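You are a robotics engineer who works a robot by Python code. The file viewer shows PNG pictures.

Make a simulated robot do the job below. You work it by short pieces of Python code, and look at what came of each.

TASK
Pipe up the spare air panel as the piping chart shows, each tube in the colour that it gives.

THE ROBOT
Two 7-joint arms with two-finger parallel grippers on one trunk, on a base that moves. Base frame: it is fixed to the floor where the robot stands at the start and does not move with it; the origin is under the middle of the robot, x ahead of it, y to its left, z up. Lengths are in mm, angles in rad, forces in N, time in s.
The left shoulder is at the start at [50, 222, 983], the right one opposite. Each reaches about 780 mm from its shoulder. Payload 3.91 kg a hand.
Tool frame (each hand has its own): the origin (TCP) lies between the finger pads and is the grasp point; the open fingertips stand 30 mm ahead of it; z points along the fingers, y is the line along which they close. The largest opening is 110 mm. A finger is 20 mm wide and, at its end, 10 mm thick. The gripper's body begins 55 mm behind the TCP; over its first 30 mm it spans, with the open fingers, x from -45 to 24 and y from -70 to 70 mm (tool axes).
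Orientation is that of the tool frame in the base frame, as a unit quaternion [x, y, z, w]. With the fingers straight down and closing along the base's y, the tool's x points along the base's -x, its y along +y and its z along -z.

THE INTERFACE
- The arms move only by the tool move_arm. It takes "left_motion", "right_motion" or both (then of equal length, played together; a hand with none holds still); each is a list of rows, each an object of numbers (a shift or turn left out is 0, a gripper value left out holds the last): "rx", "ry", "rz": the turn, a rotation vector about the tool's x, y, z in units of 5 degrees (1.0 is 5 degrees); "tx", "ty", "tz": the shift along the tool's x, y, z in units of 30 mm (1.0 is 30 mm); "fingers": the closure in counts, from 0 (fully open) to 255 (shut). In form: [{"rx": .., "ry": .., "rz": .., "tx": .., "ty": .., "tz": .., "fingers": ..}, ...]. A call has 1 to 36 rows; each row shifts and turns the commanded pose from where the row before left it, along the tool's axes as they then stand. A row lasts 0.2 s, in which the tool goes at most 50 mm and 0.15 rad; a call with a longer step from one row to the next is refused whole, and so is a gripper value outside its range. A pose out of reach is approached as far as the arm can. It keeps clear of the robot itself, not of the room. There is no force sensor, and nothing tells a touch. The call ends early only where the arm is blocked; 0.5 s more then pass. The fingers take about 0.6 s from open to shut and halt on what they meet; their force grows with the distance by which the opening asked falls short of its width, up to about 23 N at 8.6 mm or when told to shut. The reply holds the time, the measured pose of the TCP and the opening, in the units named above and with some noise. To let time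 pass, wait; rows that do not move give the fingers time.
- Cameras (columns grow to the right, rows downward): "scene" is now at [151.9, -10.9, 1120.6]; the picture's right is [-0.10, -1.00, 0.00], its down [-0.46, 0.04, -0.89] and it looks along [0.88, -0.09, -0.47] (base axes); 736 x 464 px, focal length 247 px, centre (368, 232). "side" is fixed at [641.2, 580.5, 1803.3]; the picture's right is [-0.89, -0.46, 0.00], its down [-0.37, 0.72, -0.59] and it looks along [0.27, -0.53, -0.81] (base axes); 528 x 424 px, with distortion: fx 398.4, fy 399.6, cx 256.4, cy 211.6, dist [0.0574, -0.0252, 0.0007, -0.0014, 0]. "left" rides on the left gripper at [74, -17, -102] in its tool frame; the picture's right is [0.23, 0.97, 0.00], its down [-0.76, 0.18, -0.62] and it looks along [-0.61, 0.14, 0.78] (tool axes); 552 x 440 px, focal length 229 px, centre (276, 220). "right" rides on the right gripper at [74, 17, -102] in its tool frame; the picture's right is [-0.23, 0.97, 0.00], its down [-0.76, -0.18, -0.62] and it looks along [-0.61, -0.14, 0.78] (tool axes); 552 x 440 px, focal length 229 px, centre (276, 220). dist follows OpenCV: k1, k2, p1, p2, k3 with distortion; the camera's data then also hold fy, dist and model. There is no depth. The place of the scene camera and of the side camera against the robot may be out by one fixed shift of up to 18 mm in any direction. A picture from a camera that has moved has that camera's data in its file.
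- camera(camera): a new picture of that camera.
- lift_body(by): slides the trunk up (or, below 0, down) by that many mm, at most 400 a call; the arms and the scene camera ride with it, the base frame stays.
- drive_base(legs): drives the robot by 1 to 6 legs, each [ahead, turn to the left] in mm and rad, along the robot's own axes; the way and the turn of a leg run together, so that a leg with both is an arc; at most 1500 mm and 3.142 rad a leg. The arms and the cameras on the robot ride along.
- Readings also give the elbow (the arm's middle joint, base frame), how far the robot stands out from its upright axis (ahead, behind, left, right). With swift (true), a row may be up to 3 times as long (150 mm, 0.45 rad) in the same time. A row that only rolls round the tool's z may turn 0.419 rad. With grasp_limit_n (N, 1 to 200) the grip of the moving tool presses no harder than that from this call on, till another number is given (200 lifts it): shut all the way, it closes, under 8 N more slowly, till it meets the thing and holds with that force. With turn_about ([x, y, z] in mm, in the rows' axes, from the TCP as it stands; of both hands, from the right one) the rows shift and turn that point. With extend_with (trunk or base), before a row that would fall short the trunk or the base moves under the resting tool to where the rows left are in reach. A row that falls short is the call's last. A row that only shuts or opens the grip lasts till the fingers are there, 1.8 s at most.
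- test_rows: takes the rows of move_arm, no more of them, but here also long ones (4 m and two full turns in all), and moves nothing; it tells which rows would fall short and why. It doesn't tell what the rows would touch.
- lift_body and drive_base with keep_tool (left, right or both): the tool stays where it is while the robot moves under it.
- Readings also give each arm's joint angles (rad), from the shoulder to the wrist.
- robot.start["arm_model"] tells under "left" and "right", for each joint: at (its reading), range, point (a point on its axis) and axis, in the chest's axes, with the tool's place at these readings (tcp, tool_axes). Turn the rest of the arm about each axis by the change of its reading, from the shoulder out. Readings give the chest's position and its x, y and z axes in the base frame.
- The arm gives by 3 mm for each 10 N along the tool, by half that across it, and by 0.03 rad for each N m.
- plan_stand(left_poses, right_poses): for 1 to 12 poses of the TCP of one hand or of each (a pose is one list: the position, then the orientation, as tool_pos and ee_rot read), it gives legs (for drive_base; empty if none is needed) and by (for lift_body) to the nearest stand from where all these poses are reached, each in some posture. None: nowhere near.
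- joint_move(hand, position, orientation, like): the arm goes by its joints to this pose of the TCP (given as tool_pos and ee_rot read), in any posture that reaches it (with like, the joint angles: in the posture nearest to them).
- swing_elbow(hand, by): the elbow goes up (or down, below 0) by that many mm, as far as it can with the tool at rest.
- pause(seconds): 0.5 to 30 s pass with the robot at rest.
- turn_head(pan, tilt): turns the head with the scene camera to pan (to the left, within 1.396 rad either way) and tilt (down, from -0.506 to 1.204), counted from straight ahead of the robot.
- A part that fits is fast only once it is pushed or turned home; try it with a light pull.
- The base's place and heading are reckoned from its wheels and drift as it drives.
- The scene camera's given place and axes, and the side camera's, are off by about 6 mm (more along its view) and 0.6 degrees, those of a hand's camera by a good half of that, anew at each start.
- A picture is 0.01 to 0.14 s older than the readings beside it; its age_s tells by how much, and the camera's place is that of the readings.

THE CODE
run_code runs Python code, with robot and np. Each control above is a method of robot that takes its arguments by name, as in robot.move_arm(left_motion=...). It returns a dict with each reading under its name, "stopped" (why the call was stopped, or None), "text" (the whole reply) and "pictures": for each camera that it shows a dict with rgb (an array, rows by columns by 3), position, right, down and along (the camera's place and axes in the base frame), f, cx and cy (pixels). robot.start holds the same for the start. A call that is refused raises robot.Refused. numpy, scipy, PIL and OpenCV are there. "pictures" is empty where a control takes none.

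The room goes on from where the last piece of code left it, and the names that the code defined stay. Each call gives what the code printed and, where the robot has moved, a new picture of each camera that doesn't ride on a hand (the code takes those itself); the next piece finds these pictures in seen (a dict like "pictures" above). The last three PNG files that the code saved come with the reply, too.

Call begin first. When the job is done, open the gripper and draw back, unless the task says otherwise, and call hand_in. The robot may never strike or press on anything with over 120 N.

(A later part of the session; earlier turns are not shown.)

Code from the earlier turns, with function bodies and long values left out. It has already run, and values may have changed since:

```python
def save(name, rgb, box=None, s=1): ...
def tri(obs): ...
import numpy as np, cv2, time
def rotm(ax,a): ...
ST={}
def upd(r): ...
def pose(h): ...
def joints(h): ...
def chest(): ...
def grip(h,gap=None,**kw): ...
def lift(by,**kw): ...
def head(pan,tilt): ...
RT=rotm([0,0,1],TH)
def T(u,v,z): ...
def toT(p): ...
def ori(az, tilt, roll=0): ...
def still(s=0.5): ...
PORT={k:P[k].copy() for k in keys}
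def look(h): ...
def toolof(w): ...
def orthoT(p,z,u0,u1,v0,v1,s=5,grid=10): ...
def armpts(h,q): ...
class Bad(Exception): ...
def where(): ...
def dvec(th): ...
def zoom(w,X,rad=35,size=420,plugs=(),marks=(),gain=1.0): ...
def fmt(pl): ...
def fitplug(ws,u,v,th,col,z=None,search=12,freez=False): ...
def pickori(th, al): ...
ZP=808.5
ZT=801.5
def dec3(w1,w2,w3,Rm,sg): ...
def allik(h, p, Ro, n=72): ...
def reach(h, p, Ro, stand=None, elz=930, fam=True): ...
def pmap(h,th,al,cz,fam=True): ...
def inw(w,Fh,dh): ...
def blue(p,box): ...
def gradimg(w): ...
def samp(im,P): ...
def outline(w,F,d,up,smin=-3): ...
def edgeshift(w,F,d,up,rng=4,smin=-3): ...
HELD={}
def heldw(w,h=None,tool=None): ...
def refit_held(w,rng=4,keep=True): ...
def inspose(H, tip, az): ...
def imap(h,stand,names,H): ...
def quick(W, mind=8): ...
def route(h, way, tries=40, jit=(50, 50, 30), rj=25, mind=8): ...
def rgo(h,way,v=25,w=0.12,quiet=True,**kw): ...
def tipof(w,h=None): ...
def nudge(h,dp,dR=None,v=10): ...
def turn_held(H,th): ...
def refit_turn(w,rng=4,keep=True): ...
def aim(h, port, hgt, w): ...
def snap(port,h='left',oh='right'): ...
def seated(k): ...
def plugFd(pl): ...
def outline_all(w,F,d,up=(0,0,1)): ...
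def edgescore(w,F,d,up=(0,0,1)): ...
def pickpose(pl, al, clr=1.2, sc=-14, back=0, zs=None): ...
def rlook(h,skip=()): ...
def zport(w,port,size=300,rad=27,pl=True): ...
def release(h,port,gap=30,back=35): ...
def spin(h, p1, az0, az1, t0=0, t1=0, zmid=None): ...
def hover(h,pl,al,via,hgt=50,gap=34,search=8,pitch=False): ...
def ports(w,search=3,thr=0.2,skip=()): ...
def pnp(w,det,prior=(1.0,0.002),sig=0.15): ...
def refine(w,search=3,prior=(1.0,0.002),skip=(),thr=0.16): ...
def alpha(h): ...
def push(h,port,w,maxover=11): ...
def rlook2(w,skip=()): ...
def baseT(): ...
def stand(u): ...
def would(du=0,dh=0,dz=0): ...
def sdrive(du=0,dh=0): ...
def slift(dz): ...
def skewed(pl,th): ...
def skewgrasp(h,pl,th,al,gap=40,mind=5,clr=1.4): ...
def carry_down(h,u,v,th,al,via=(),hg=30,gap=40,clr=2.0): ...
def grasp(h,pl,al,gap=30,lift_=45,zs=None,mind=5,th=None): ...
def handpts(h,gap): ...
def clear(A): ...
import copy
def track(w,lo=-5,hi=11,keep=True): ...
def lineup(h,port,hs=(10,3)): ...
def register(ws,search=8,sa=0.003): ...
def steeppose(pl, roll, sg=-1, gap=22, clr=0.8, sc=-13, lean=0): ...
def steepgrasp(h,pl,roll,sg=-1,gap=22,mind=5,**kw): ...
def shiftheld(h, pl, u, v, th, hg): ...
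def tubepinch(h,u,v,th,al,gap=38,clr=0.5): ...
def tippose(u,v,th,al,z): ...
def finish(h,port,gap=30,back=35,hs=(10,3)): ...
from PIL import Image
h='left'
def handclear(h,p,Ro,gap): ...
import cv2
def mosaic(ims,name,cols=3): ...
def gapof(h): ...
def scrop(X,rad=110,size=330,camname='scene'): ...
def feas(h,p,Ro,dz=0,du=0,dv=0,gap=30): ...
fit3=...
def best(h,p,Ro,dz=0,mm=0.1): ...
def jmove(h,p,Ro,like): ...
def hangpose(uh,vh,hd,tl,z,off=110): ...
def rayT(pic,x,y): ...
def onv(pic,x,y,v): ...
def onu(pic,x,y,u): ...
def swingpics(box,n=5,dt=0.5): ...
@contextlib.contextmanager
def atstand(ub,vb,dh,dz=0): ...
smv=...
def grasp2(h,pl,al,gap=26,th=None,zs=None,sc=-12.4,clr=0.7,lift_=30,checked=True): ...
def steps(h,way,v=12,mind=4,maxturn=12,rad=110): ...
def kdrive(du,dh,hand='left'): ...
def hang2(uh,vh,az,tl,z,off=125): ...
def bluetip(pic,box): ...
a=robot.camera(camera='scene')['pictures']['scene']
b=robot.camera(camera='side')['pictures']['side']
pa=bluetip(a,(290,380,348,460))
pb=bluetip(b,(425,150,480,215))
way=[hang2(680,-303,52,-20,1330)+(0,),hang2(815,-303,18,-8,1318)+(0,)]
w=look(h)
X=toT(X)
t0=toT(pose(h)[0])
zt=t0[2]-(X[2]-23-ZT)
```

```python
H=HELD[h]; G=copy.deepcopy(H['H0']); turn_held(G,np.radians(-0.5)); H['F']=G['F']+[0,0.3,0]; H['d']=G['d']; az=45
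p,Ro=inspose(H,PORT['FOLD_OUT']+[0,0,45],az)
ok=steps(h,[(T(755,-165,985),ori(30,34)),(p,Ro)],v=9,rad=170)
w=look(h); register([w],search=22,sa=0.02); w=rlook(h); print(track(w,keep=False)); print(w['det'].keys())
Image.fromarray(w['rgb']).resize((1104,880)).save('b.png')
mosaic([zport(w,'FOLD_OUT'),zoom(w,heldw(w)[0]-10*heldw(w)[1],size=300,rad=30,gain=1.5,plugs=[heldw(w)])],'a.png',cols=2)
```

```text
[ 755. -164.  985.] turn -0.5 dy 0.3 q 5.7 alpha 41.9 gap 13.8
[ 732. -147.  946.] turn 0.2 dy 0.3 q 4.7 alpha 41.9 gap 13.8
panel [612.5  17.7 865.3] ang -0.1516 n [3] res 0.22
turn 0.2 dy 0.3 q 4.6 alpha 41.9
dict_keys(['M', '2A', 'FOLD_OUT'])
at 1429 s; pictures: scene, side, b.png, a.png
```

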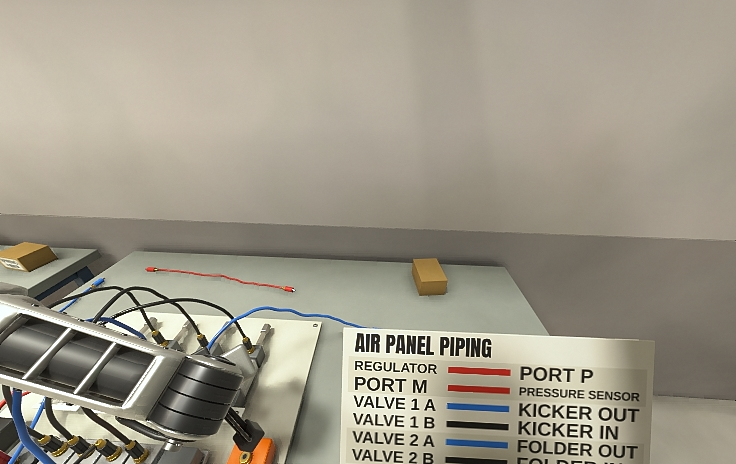

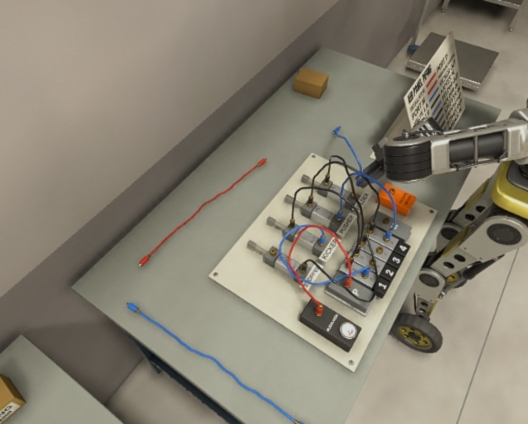

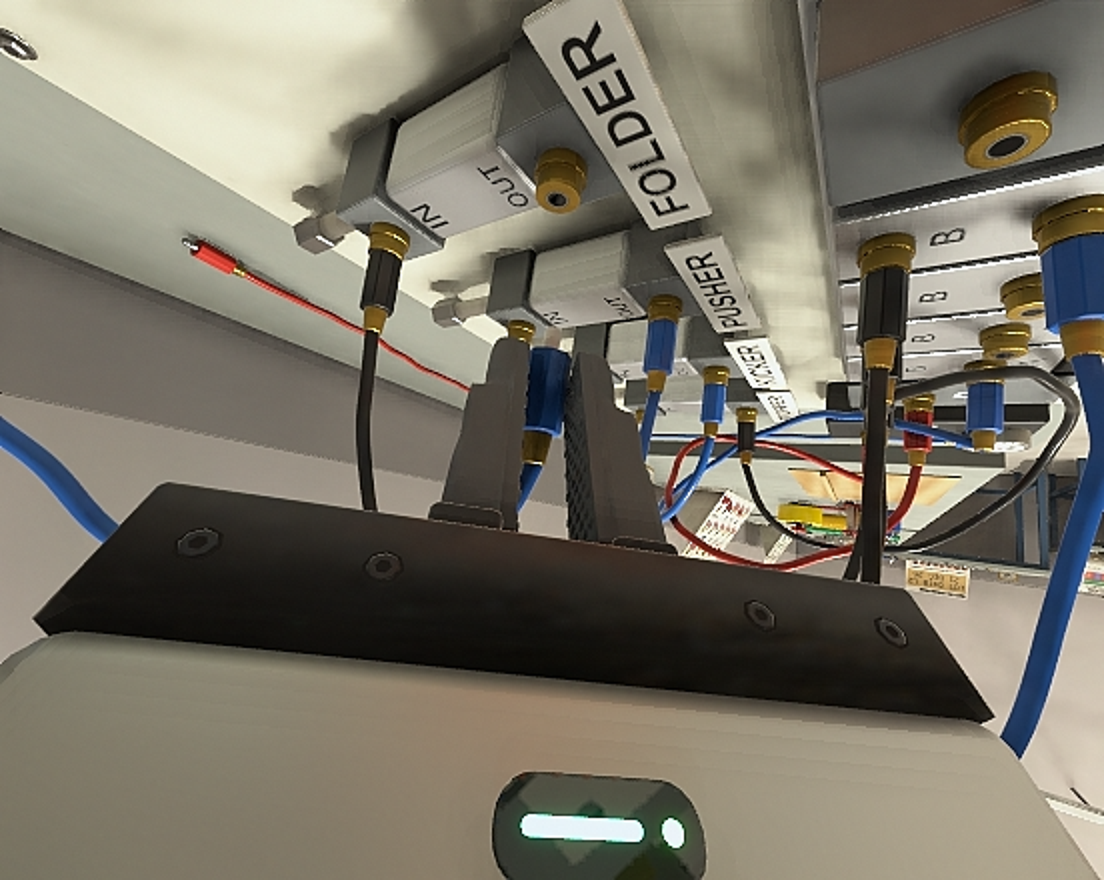

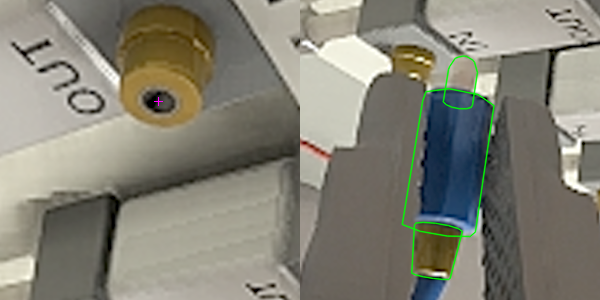

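```python
wa=look(h); aim(h,'FOLD_OUT',20,w); still(); wb=look(h); register([wa,wb],search=6,sa=0.01)
ok=finish('left','FOLD_OUT')
```

```text
panel [612.5  17.3 865.3] ang -0.1514 n [3, 3] res 0.24
hover [ 0.   1.6 10.4] seen turn -0.5 dy 0.3 q 5.1 alpha 41.9 ports 3 True pnp [ 0.9  1.1 -0.4]
hover [ 0.1 -1.6  2.3] seen turn 0.2 dy 0.3 q 5.2 alpha 41.9 ports 2 True pnp [ 0.4  0.4 -0.1]
hover [0.  0.6 3.3] seen turn -2.0 dy 0.3 q 5.3 alpha 41.9 ports 2 True pnp [-0.5  0.7 -0.2]
-6 [ 0.   0.4 -3.6] 1 | -11 [ 0.2 -0.5 -7.6] 1 | -15 [ 0.1  0.3 -9.3] 0 | press [-0.2  0.  -9.6] 0 | pull [ 0.   0.  -9.5] 1 | gap 13.8
OK
at 1445 s; pictures: scene, side, a.png
```

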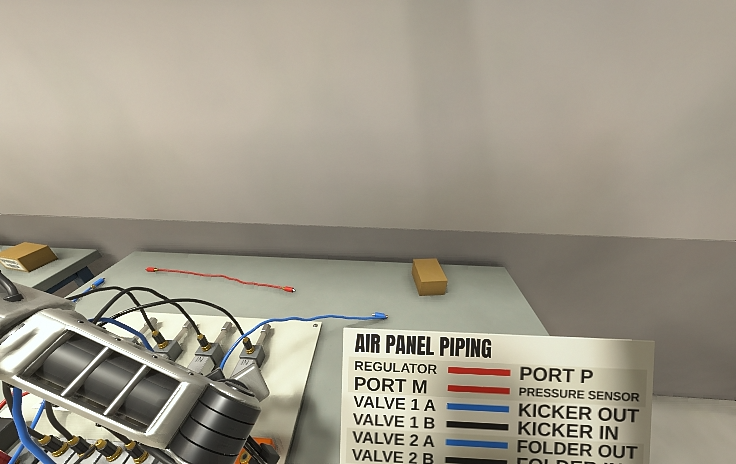

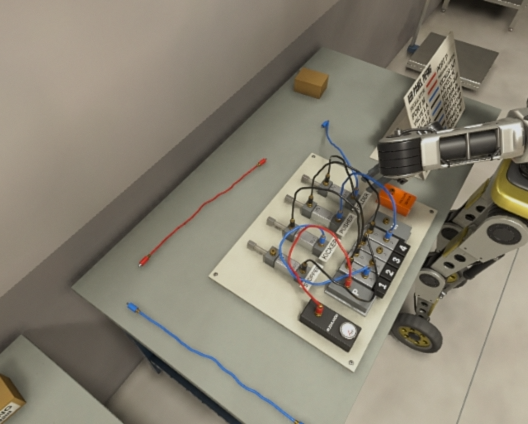

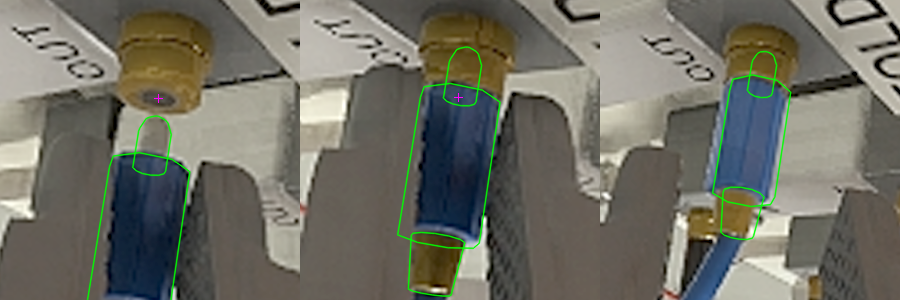

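```python
p,Ro=pose(h)
rgo(h,[(p+RT@np.array([-10,-20,50.]),ori(45,32),0),(T(745,-200,1070),ori(55,15),1),(T(830,-290,1100),ori(85,0),1),(T(935,-385,990),ori(115,-15),0)],v=18,jit=(15,15,10),rj=8); grip(h,60); still()
w=look(h)
Image.fromarray(w['rgb']).resize((1104,880)).save('a.png')
save('b.png',orthoT(w,ZP,880,1040,-500,-340,5,10))
```

```text
at 1452 s; pictures: scene, side, a.png, b.png
```

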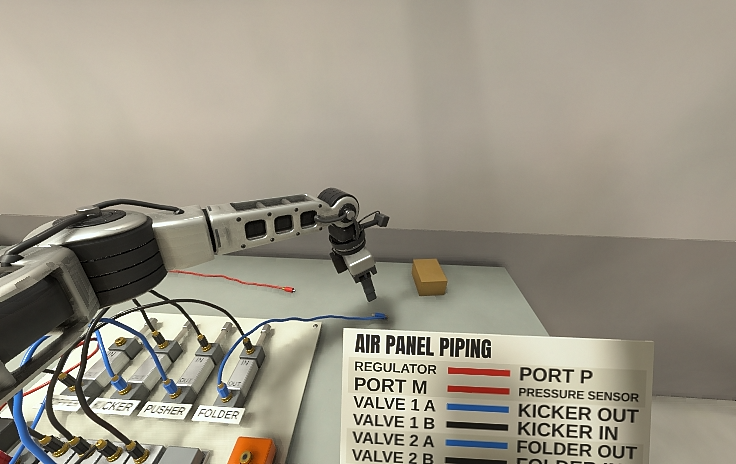

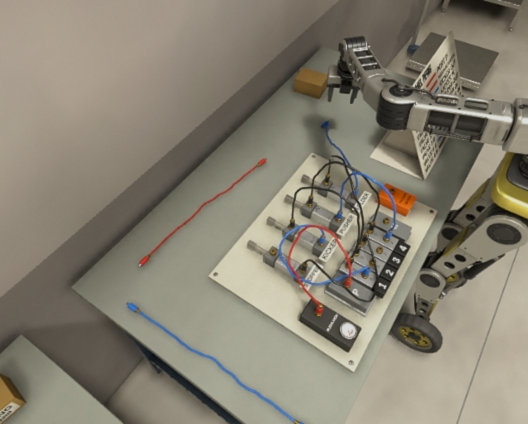

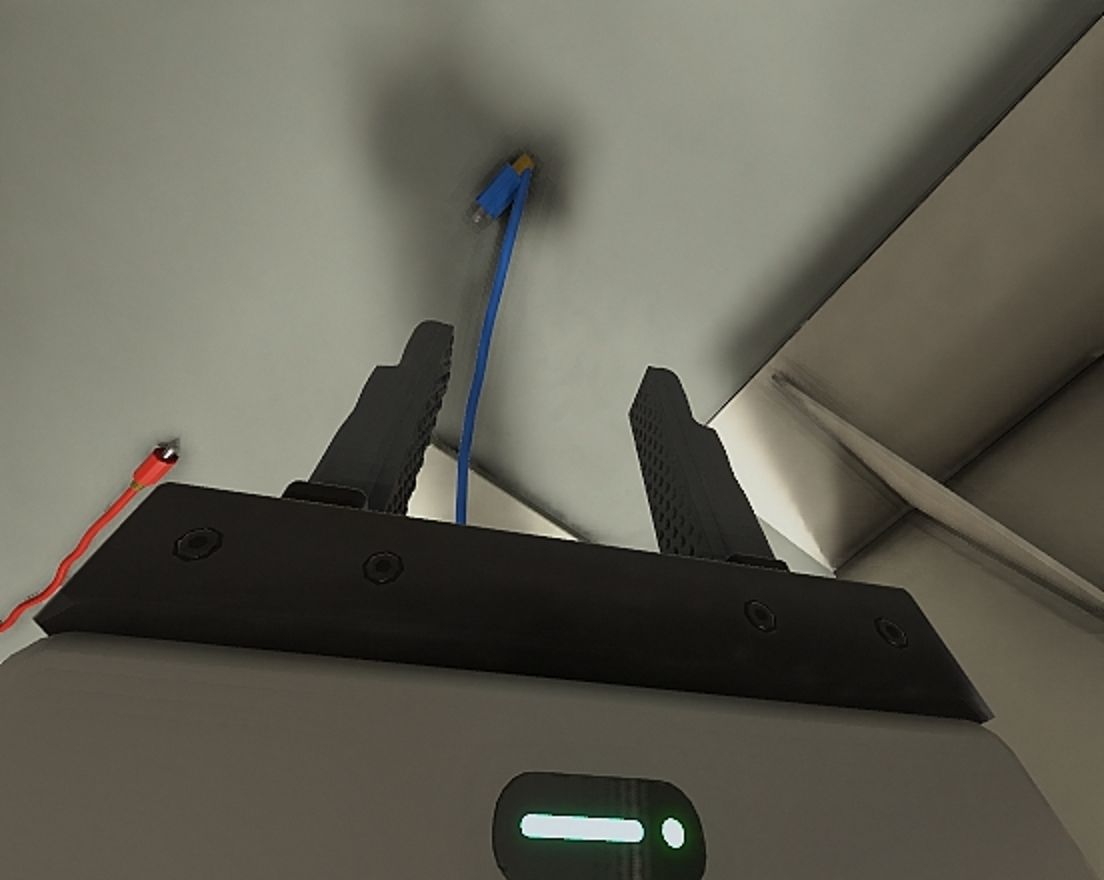

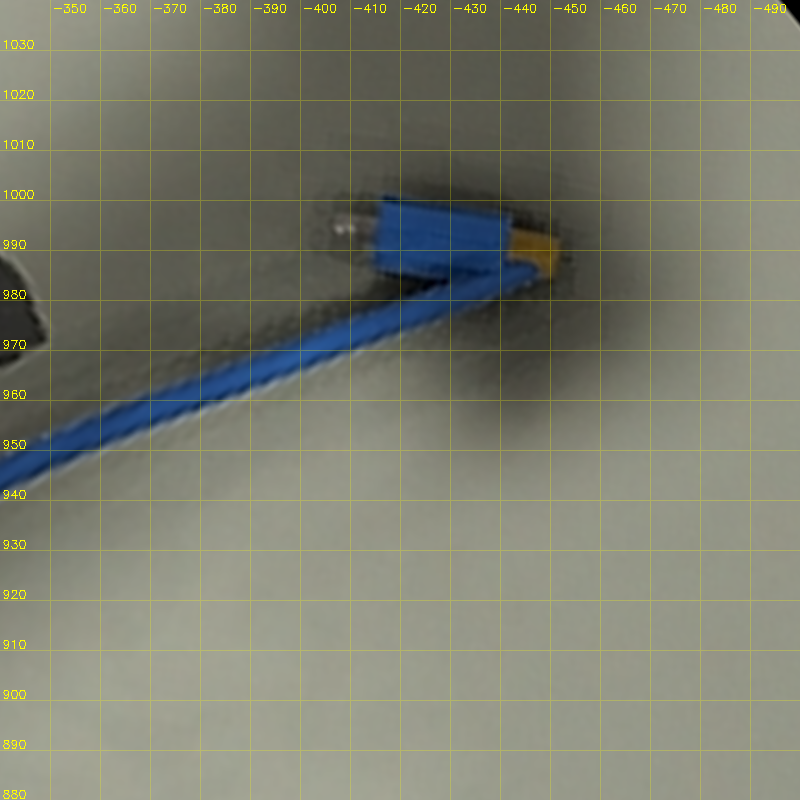

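```python
thT=-68; alT=45
Ro=pickori(thT,alT); p=T(969.5,-399,ZT+0.5)+1.0*dvec(thT)-Ro@np.array([-10,0,30.])
print([feas(h,p,Ro,dz) for dz in (0,-60)]); pe=p+RT@[-10,-65,45]; print([feas(h,pe,pickori(-60,alT),dz) for dz in (0,-60)])
grip(h,20); rgo(h,[(p+[0,0,35],Ro,0)],v=15); still(); w=look(h)
mosaic([zoom(w,T(969.5,-399,ZT+5),size=450,rad=60,gain=1.4,marks=[T(969.5,-399,ZT+3),T(969.5,-399,ZT+13)]),cv2.resize(orthoT(w,ZT+5,930,1020,-460,-370,5,10),(450,450))],'a.png',cols=2)
```

```text
['m0.60 D567 panel 38 j7 -1.2', 'm0.73 D541 panel 38 j7 -1.0']
['m0.60 D538 chart 35 j7 -0.5', 'm0.68 D515 chart 40 j7 -0.3']
at 1455 s; pictures: scene, side, a.png
```

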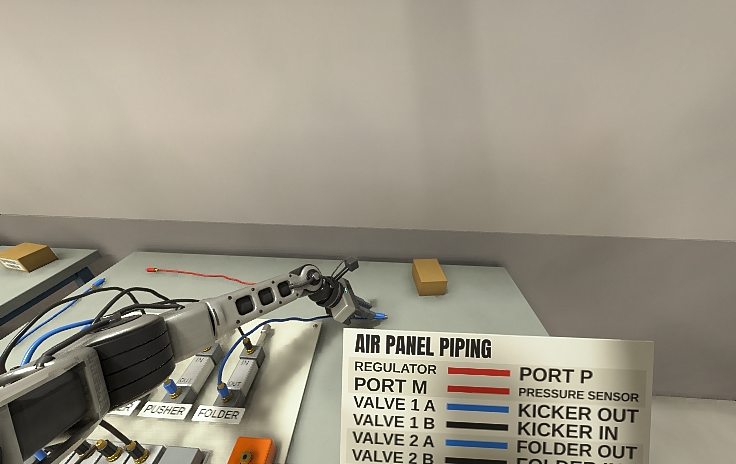

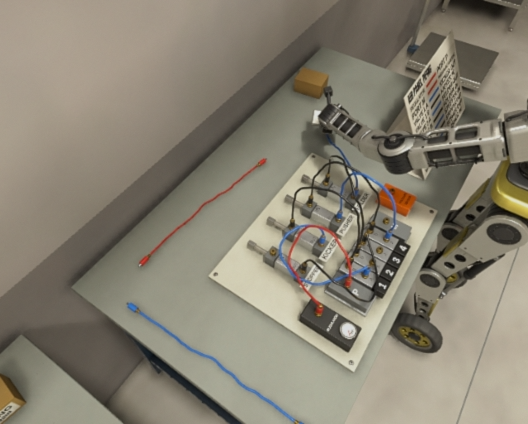

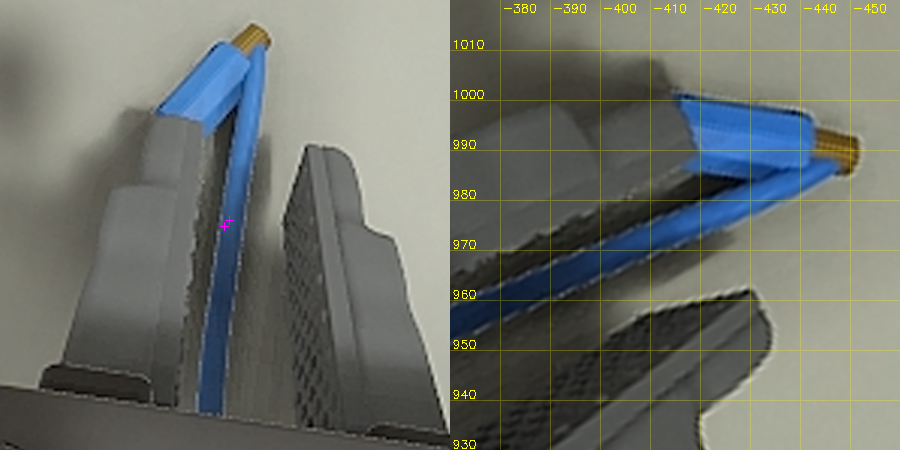

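```python
p=T(967.3,-395,ZT+0.6)+1.0*dvec(thT)-Ro@np.array([-10,0,30.]); grip(h,16); w=look(h); off=pose(h)[0]-toolof(w)[0]
smv(h,p+off+[0,0,8],Ro,v=10,mind=4); still(); w=look(h); nudge(h,p-toolof(w)[0],v=3); still(); w1=look(h)
g=grip(h)[0]; still(); w2=look(h); print('gap',g,toT(toolof(w2)[0]),toT(p)); PP=pose(h)
ims=[zoom(x,T(978,-420,ZT+5),size=400,rad=55,gain=1.4) for x in (w1,w2)]
if 3<g<8:
    nudge(h,RT@np.array([-5,0,30.]),v=6); nudge(h,RT@np.array([-10,-10,40.]),rotm([0,0,1],np.radians(6)),v=6); upd(robot.pause(seconds=2)); w=look(h); print(ST['left_finger_gap'])
    ims.append(zoom(w,toolof(w)[0]+toolof(w)[1]@[0,0,60],size=400,rad=70,gain=1.4)); ims.append(scrop(pose(h)[0],rad=50,size=400))
mosaic(ims,'a.png',cols=4)
```

```text
gap 5.2 [ 961.1 -382.5  829.2] [ 962.4 -382.8  830.4]
5.2
at 1465 s; pictures: scene, side, a.png
```

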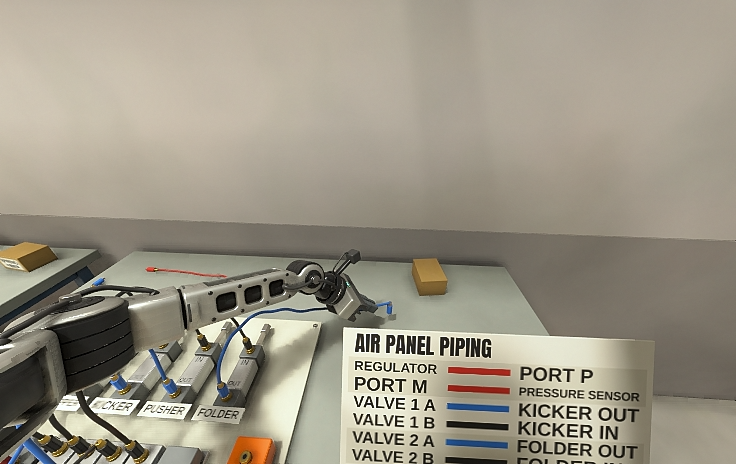

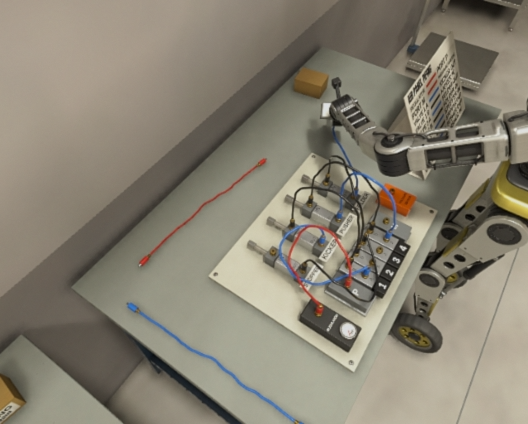

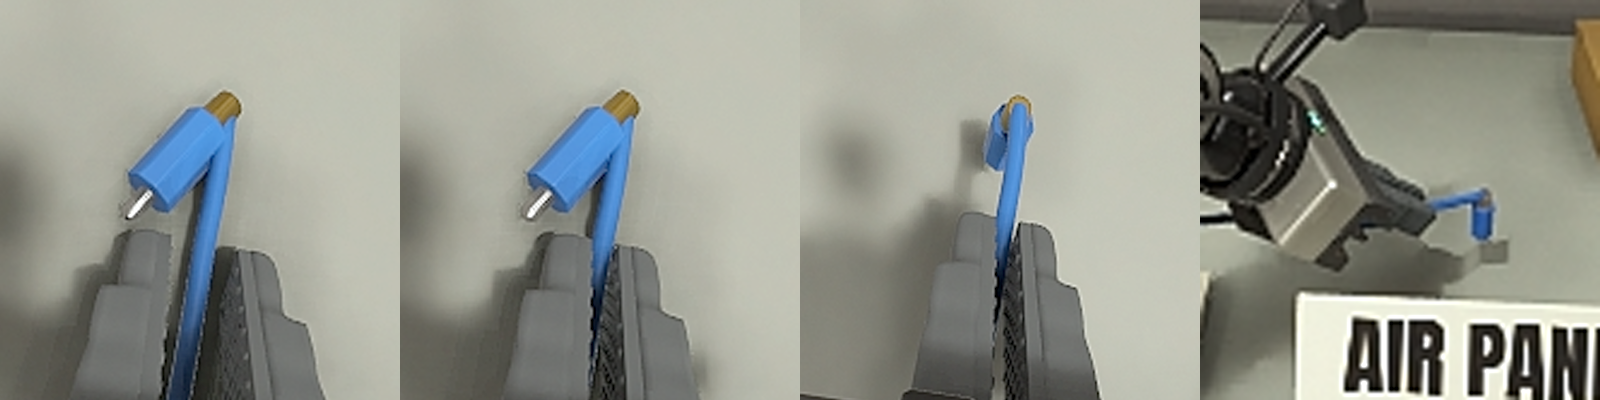

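```python
p0,R0=pose(h); dI=RT@np.array([-0.5,0.87,0]); Z=np.array([0,0,1.])
p1=p0+RT@np.array([-9,-44,0.])
smv(h,p1,R0,v=5,mind=4); upd(robot.pause(seconds=3)); ims=[scrop(pose(h)[0]+RT@[30,-50,-40],rad=45,size=300)]; print(ST['left_finger_gap'])
for di,dz in ((2,-27),(14,-33),(28,-43),(38,-56),(42,-66)):
    smv(h,p1+dI*di+Z*dz,R0,v=4,mind=2); still(0.3); ims.append(scrop(pose(h)[0]+RT@[30,-50,-20],rad=45,size=300))
w=look(h); ims.append(zoom(w,toolof(w)[0]+toolof(w)[1]@[35,0,65],size=300,rad=60,gain=1.4)); print(toT(toolof(w)[0]))
mosaic(ims,'a.png',cols=4)
```

```text
5.2
Traceback (most recent call last):
  File "code212", line 5, in <module>
    smv(h,p1+dI*di+Z*dz,R0,v=4,mind=2); still(0.3); ims.append(scrop(pose(h)[0]+RT@[30,-50,-20],rad=45,size=300))
                                        ~~~~~^^^^^
  File "code14", line 2, in still
    def still(s=0.5): return upd(robot.pause(seconds=s))
                                 ~~~~~~~~~~~^^^^^^^^^^^
Refused: 0.3 is not a number from 0.5 to 30
at 1474 s; pictures: scene, side
```

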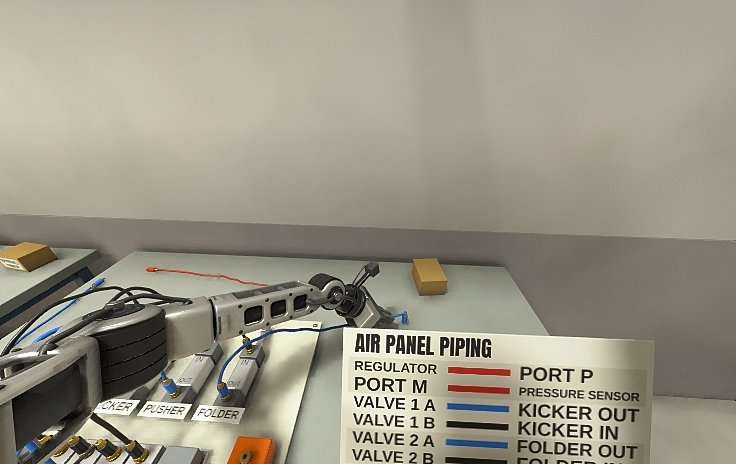

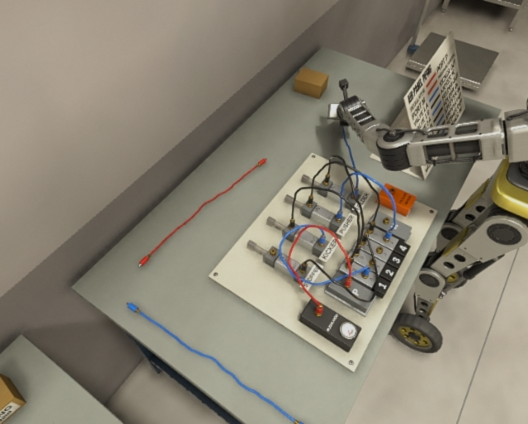

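```python
ims=[]
for di,dz in ((14,-33),(28,-43),(38,-56),(42,-66)):
    smv(h,p1+dI*di+Z*dz,R0,v=4,mind=2); still(); w=look(h); ims.append(zoom(w,toolof(w)[0]+toolof(w)[1]@[35,0,65],size=300,rad=60,gain=1.4))
print(toT(toolof(w)[0]))
mosaic(ims,'a.png',cols=4)
```

```text
[ 916.2 -400.3  835.1]
at 1484 s; pictures: scene, side, a.png
```

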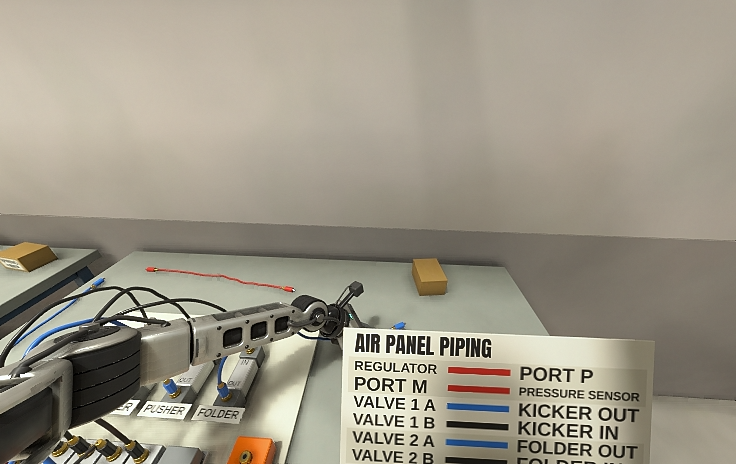

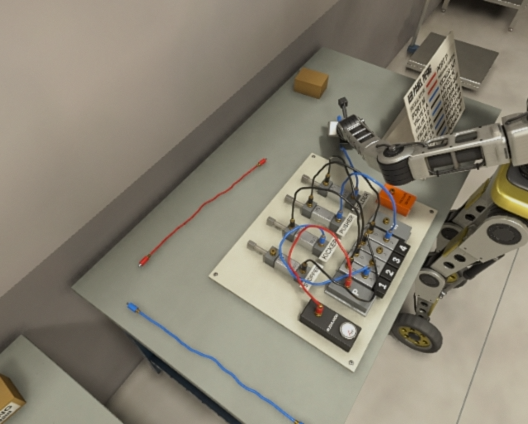

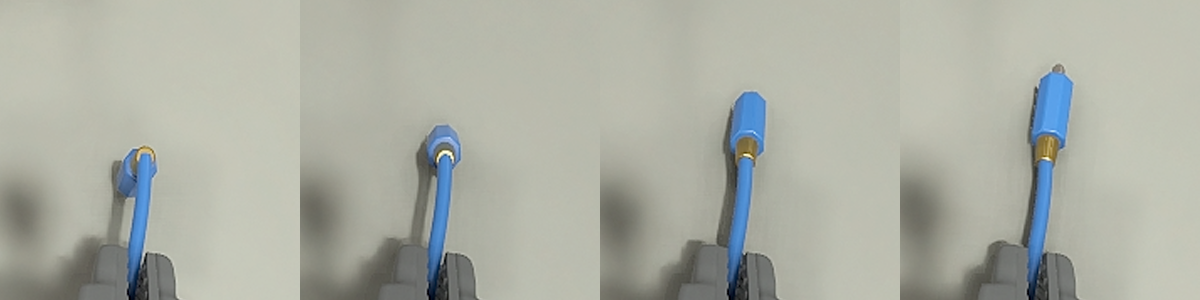

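```python
nudge(h,np.array([0,0,-3.]),v=3); grip(h,22); still(); nudge(h,RT@np.array([25,-45,45.]),v=10); grip(h,36); still(); w=look(h)
pl=fitplug([w],962,-485,-60,'blue',search=20); pl=fit3([w],pl,pitch=False); print(fmt(pl)); print(fmt(fit3([w],pl,pitch=True)))
save('a.png',zoom(w,plugFd(pl)[0]-13*plugFd(pl)[1],plugs=[plugFd(pl)],size=400,gain=1.2,rad=45))
for al in (36,42):
    p,Ro=pickpose(pl,al,sc=-12.8,clr=0.7); print(al,[feas(h,p,Ro,dz) for dz in (0,-60)])
```

```text
{'u': 908.7, 'v': -421.9, 'th': -18.5, 'pit': 0.0, 'z': 808.5, 'col': 'blue', 'score': -0.2}
{'u': 906.0, 'v': -424.0, 'th': 10.7, 'pit': -73.4, 'z': 821.0, 'col': 'blue', 'score': 1.1}
36 ['no D477', 'no D441']
42 ['no D477', 'm0.08 D444 chart -69 j7 2.2']
at 1488 s; pictures: scene, side, a.png
```

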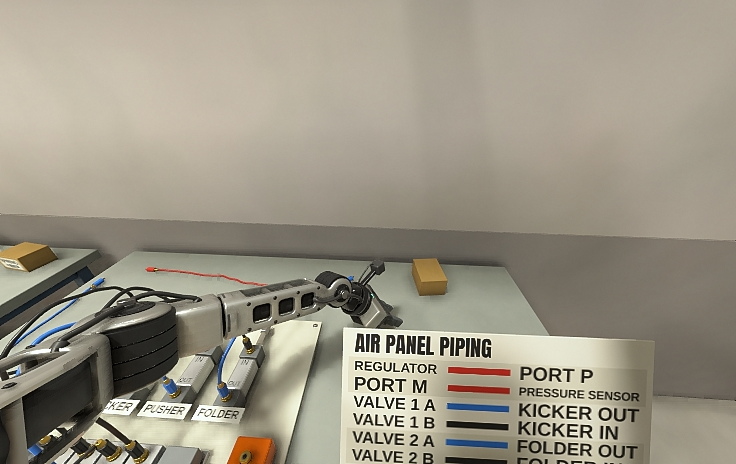

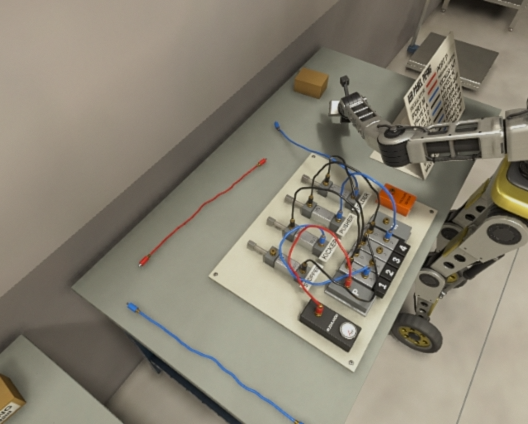

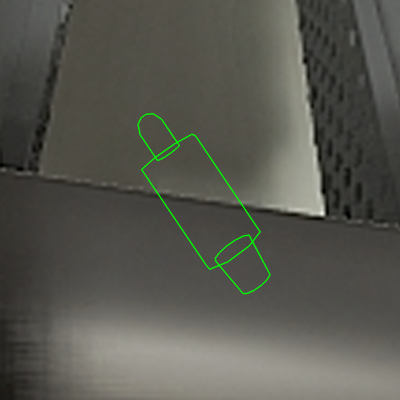

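```python
rgo(h,[(T(935,-400,1000),ori(125,-35),0),(T(960,-290,1040),ori(150,-28),0)],v=16); grip(h,90); still(); w=look(h)
Image.fromarray(w['rgb']).resize((1104,880)).save('a.png')
save('b.png',orthoT(w,ZP,900,1240,-480,-100,2.4,20))
head(0.1,0.55)
```

```text
at 1495 s; pictures: scene, side, a.png, b.png
```

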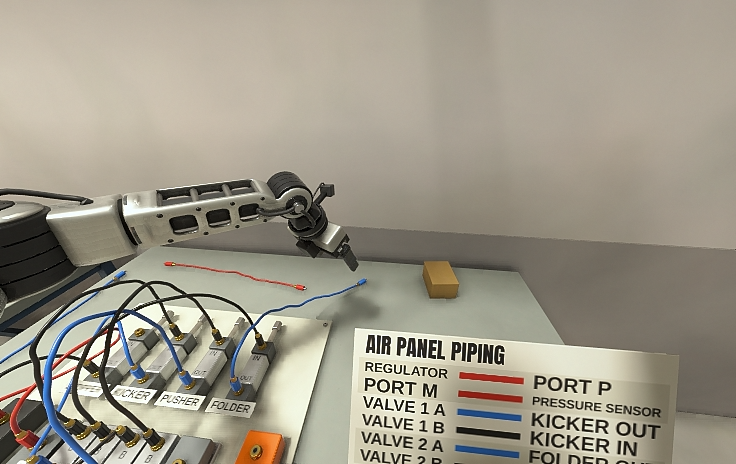

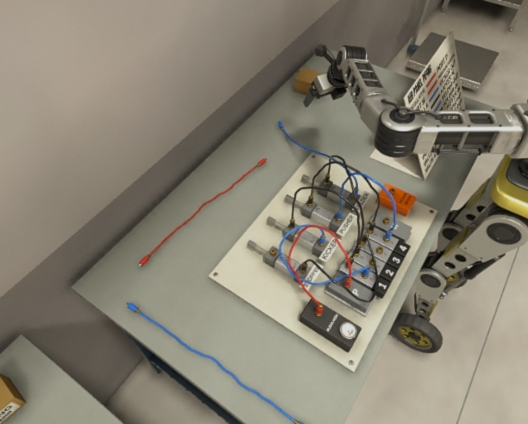

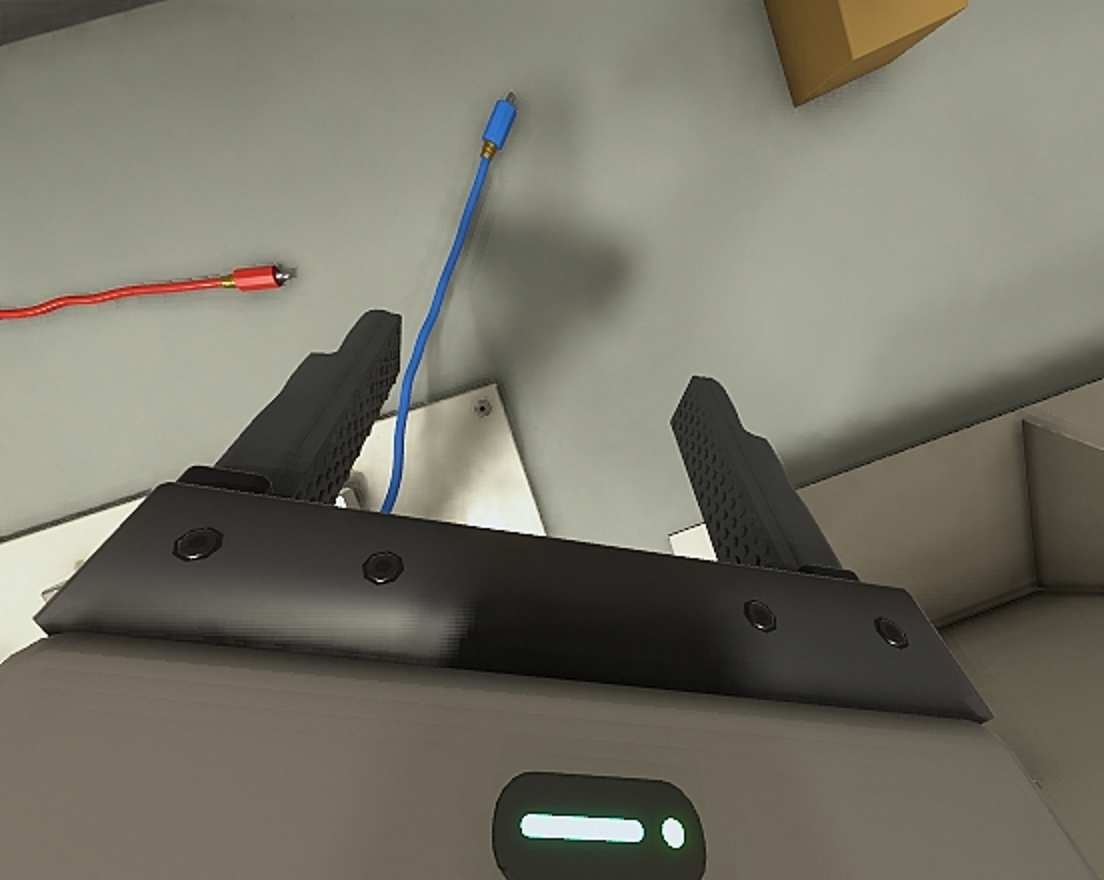

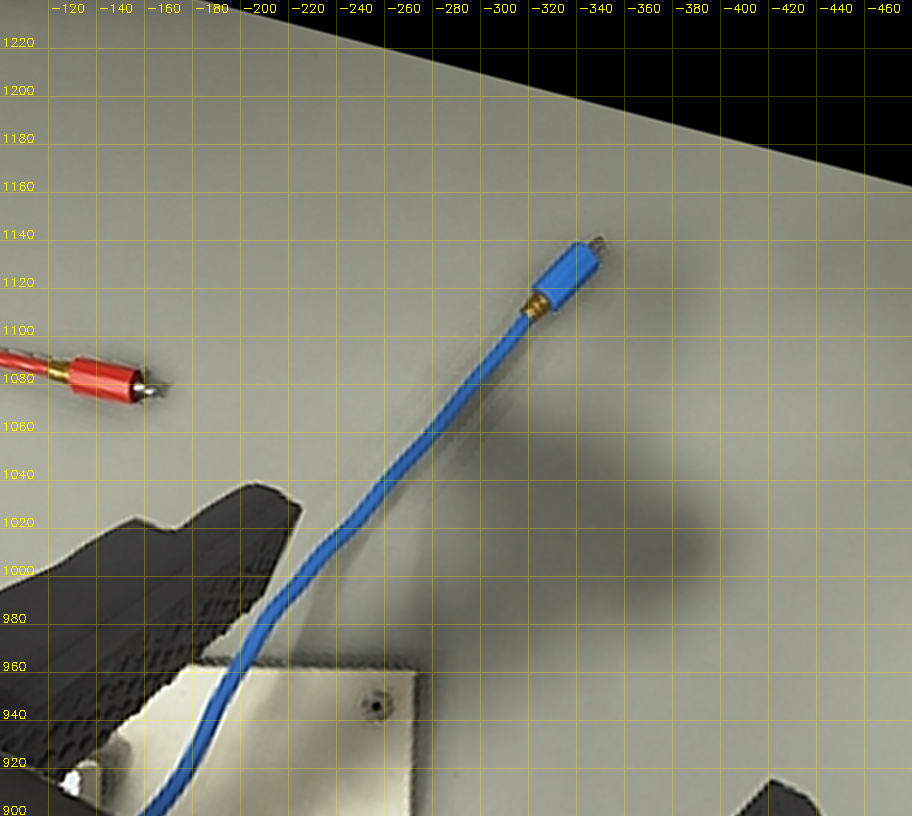

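```python
pl=fitplug([w],1125,-335,-41,'blue',search=8); pl=fit3([w],pl,pitch=False); print(fmt(pl)); print(baseT(),ST['trunk travel left (down, up)'])
for al in (32,36):
  for sk in (0,6):
    p,Ro=pickpose(skewed(pl,pl['th']+sk),al,sc=-12.8,clr=0.7)
    for dz in (-120,-160,-200):
        with atstand(382,baseT()[1],0):
            D,o=best(h,p,Ro,dz); o=[x for x in o if x[2][5]>0]
            print(al,sk,dz,D,o[0] if o else None)
```

```text
{'u': 1125.0, 'v': -335.9, 'th': -44.7, 'pit': 0.0, 'z': 808.5, 'col': 'blue', 'score': 6.9}
(np.float64(370.9107637055903), np.float64(-399.3580870076324), np.float64(0.0070959652396550554)) [-482.0, 1.0]
32 0 -120 595 None
32 0 -160 583 (40, 0.33, [1.4, 0.13, -2.18, 0.36, 0.07, 0.55, -1.36], [728.0, -172.0, 1022.0])
32 0 -200 574 (40, 0.23, [1.56, 0.18, -2.34, 0.56, 0.22, 0.49, -1.35], [733.0, -155.0, 1025.0])
32 6 -120 584 (47, 0.3, [1.33, 0.08, -2.25, 0.34, 0.22, 0.42, -1.41], [723.0, -184.0, 1040.0])
32 6 -160 572 (47, 0.22, [1.5, 0.16, -2.34, 0.59, 0.29, 0.33, -1.39], [731.0, -159.0, 1046.0])
32 6 -200 562 (45, 0.17, [1.62, 0.2, -2.39, 0.72, 0.27, 0.3, -1.3], [732.0, -149.0, 1042.0])
36 0 -120 597 None
36 0 -160 586 None
36 0 -200 577 (49, 0.24, [1.56, 0.15, -2.33, 0.5, 0.03, 0.55, -1.17], [734.0, -164.0, 1025.0])
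36 6 -120 586 None
36 6 -160 575 (55, 0.41, [1.47, 0.17, -2.16, 0.54, -0.26, 0.39, -1.0], [731.0, -161.0, 1040.0])
36 6 -200 567 (55, 0.19, [1.62, 0.17, -2.38, 0.66, -0.0, 0.37, -1.03], [733.0, -156.0, 1043.0])
at 1495 s; pictures: none, as the robot has not moved
```

```python
print(would(du=10,dz=-165))
kdrive(381-baseT()[0],0)
lift(-165,keep_tool='left'); where(); print(chest()[0]); print({k:round(v) for k,v in clear(armpts(h,joints(h))).items()})
th=pl['th']+5; p,Ro=pickpose(skewed(pl,th),35,sc=-12.8,clr=0.7); grip(h,36)
rgo(h,[(p+[0,0,70],Ro,0)],v=16); still(); w=look(h); where()
q=fitplug([w],pl['u'],pl['v'],pl['th'],'blue',search=12); q=fit3([w],q,pitch=False); print(fmt(q))
save('a.png',zoom(w,plugFd(q)[0]-13*plugFd(q)[1],plugs=[plugFd(q)],size=400,gain=1.2,rad=45))
```

```text
{'l_panel': 75, 'l_chart': 78}
None stand [384.832, -401.008, 0.006] [ 961. -290. 1038.] 90.3
chest [325.8, -453.5, 1076.9] None
left [ 961.3 -289.5 1038.8] z [0.41, -0.23, -0.88] x [0.76, -0.44, 0.47] gap 90.3 q [1.76, 0.58, -1.44, 1.42, -1.61, 1.37, 0.35] elbow [ 690.3  -45.2 1133.4]
right [ 527.5 -838.9 1476.9] z [0.19, 0.28, 0.94] x [-0.05, 0.96, -0.28] gap 25.6 q [2.35, -0.03, 1.17, 2.01, 0.7, -1.95, 0.59] elbow [ 634.7 -642.  1291.9]
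[ 325.8 -453.5 1076.9]
{'table': 241, 'table2': 717, 'panel': 177, 'chart': 79, 'box': 295, 'wall': 258, 'plugs': 156}
left [1112.8 -325.4  898.7] z [0.63, -0.52, -0.57] x [0.44, -0.37, 0.82] gap 36.0 q [1.34, 0.27, -1.25, 0.7, -1.52, 0.66, -0.48] elbow [ 720.7 -128.8 1015.6]
right [ 527.5 -839.1 1476.4] z [0.19, 0.28, 0.94] x [-0.05, 0.96, -0.28] gap 25.6 q [2.35, -0.03, 1.17, 2.01, 0.7, -1.95, 0.59] elbow [ 634.7 -642.  1291.9]
{'u': 1133.6, 'v': -327.8, 'th': -44.6, 'pit': 0.0, 'z': 808.5, 'col': 'blue', 'score': 5.4}
at 1503 s; pictures: scene, side, a.png
```

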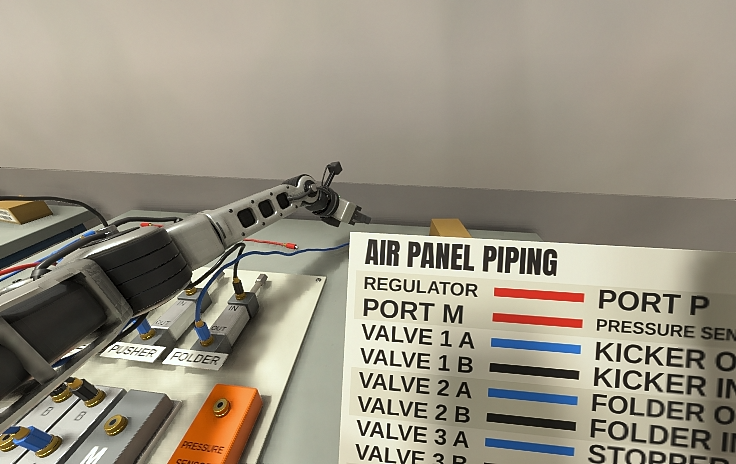

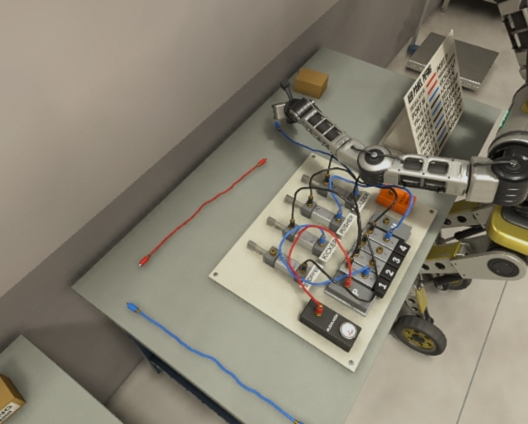

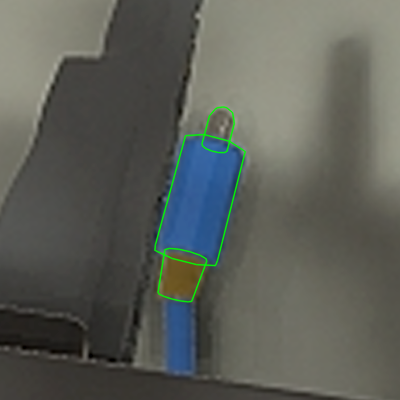

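```python
res=robot.swing_elbow(hand='left',by=60); upd(res); where(); still(); w=look(h)
q=fitplug([w],q['u'],q['v'],q['th'],'blue',search=12); q=fit3([w],q,pitch=False); print(fmt(q))
th=q['th']+6; p,Ro=pickpose(skewed(q,th),34,sc=-12.8,clr=0.7); print(feas(h,p,Ro))
rgo(h,[(p+[0,0,30],Ro,0)],v=10); still(); w=look(h); where()
q=fitplug([w],q['u'],q['v'],q['th'],'blue',search=12); q=fit3([w],q,pitch=False); print(fmt(q)); print({k:round(v) for k,v in clear(armpts(h,joints(h))).items()})
save('a.png',zoom(w,plugFd(q)[0]-13*plugFd(q)[1],plugs=[plugFd(q)],size=400,gain=1.2,rad=45))
```

```text
left [1113.  -324.9  898.5] z [0.63, -0.52, -0.57] x [0.44, -0.37, 0.82] gap 36.0 q [1.58, 0.26, -2.0, 0.7, -0.65, 0.44, -0.7] elbow [ 727.4 -130.3 1074.7]
right [ 525.6 -838.3 1476.1] z [0.19, 0.28, 0.94] x [-0.05, 0.96, -0.28] gap 25.6 q [2.35, -0.03, 1.17, 2.02, 0.7, -1.96, 0.59] elbow [ 634.7 -642.  1291.9]
{'u': 1128.5, 'v': -333.0, 'th': -44.5, 'pit': 0.0, 'z': 808.5, 'col': 'blue', 'score': 5.3}
m0.44 D578 plugs 29 j7 -0.8
left [1115.  -322.2  855.1] z [0.64, -0.52, -0.56] x [0.44, -0.35, 0.83] gap 36.0 q [1.47, 0.23, -1.92, 0.61, -0.65, 0.41, -0.8] elbow [ 726.4 -139.6 1039.2]
right [ 525.3 -838.5 1476.2] z [0.19, 0.28, 0.94] x [-0.05, 0.96, -0.28] gap 25.6 q [2.35, -0.03, 1.17, 2.02, 0.7, -1.95, 0.59] elbow [ 634.7 -642.  1291.9]
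{'u': 1129.8, 'v': -329.3, 'th': -44.6, 'pit': 0.0, 'z': 808.5, 'col': 'blue', 'score': 5.4}
{'table': 48, 'table2': 784, 'panel': 74, 'chart': 128, 'box': 143, 'wall': 132, 'plugs': 61}
at 1508 s; pictures: scene, side, a.png
```

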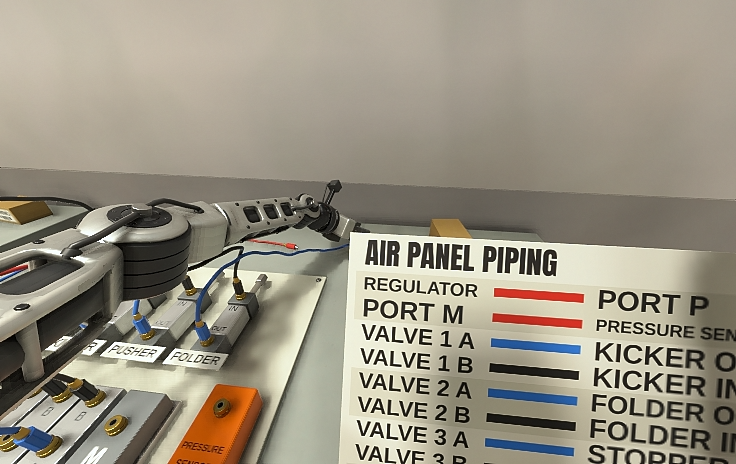

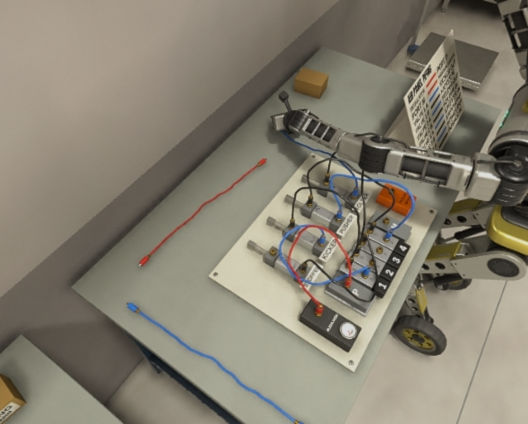

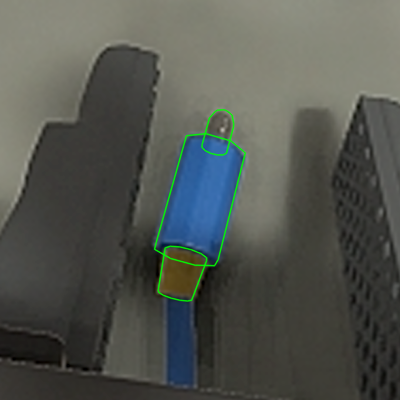

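```python
for k in range(3):
    try:
        ims=grasp2(h,q,34,gap=30,th=q['th']+5,sc=-13,clr=0.8,lift_=25); break
    except Bad as e:
        print(e); still(1.0); w=look(h); q=fitplug([w],q['u'],q['v'],q['th'],'blue',search=10); q=fit3([w],q,pitch=False); print(fmt(q))
mosaic(ims,'a.png',cols=4)
```

```text
plug fit moved
{'u': 1136.8, 'v': -322.9, 'th': -44.2, 'pit': 0.0, 'z': 808.5, 'col': 'blue', 'score': 5.0}
gap 13.6 tcp z 827.1 want 827.4 F [ 1.8  0.2 36. ] shift [2.2 0.2] q 4.8
lift 6 gap 13.6 turn -0.5 dy 0.0 q 4.4 alpha 33.9
lift 19 gap 13.6 turn -0.5 dy 0.0 q 4.3 alpha 33.9
at 1519 s; pictures: scene, side, a.png
```

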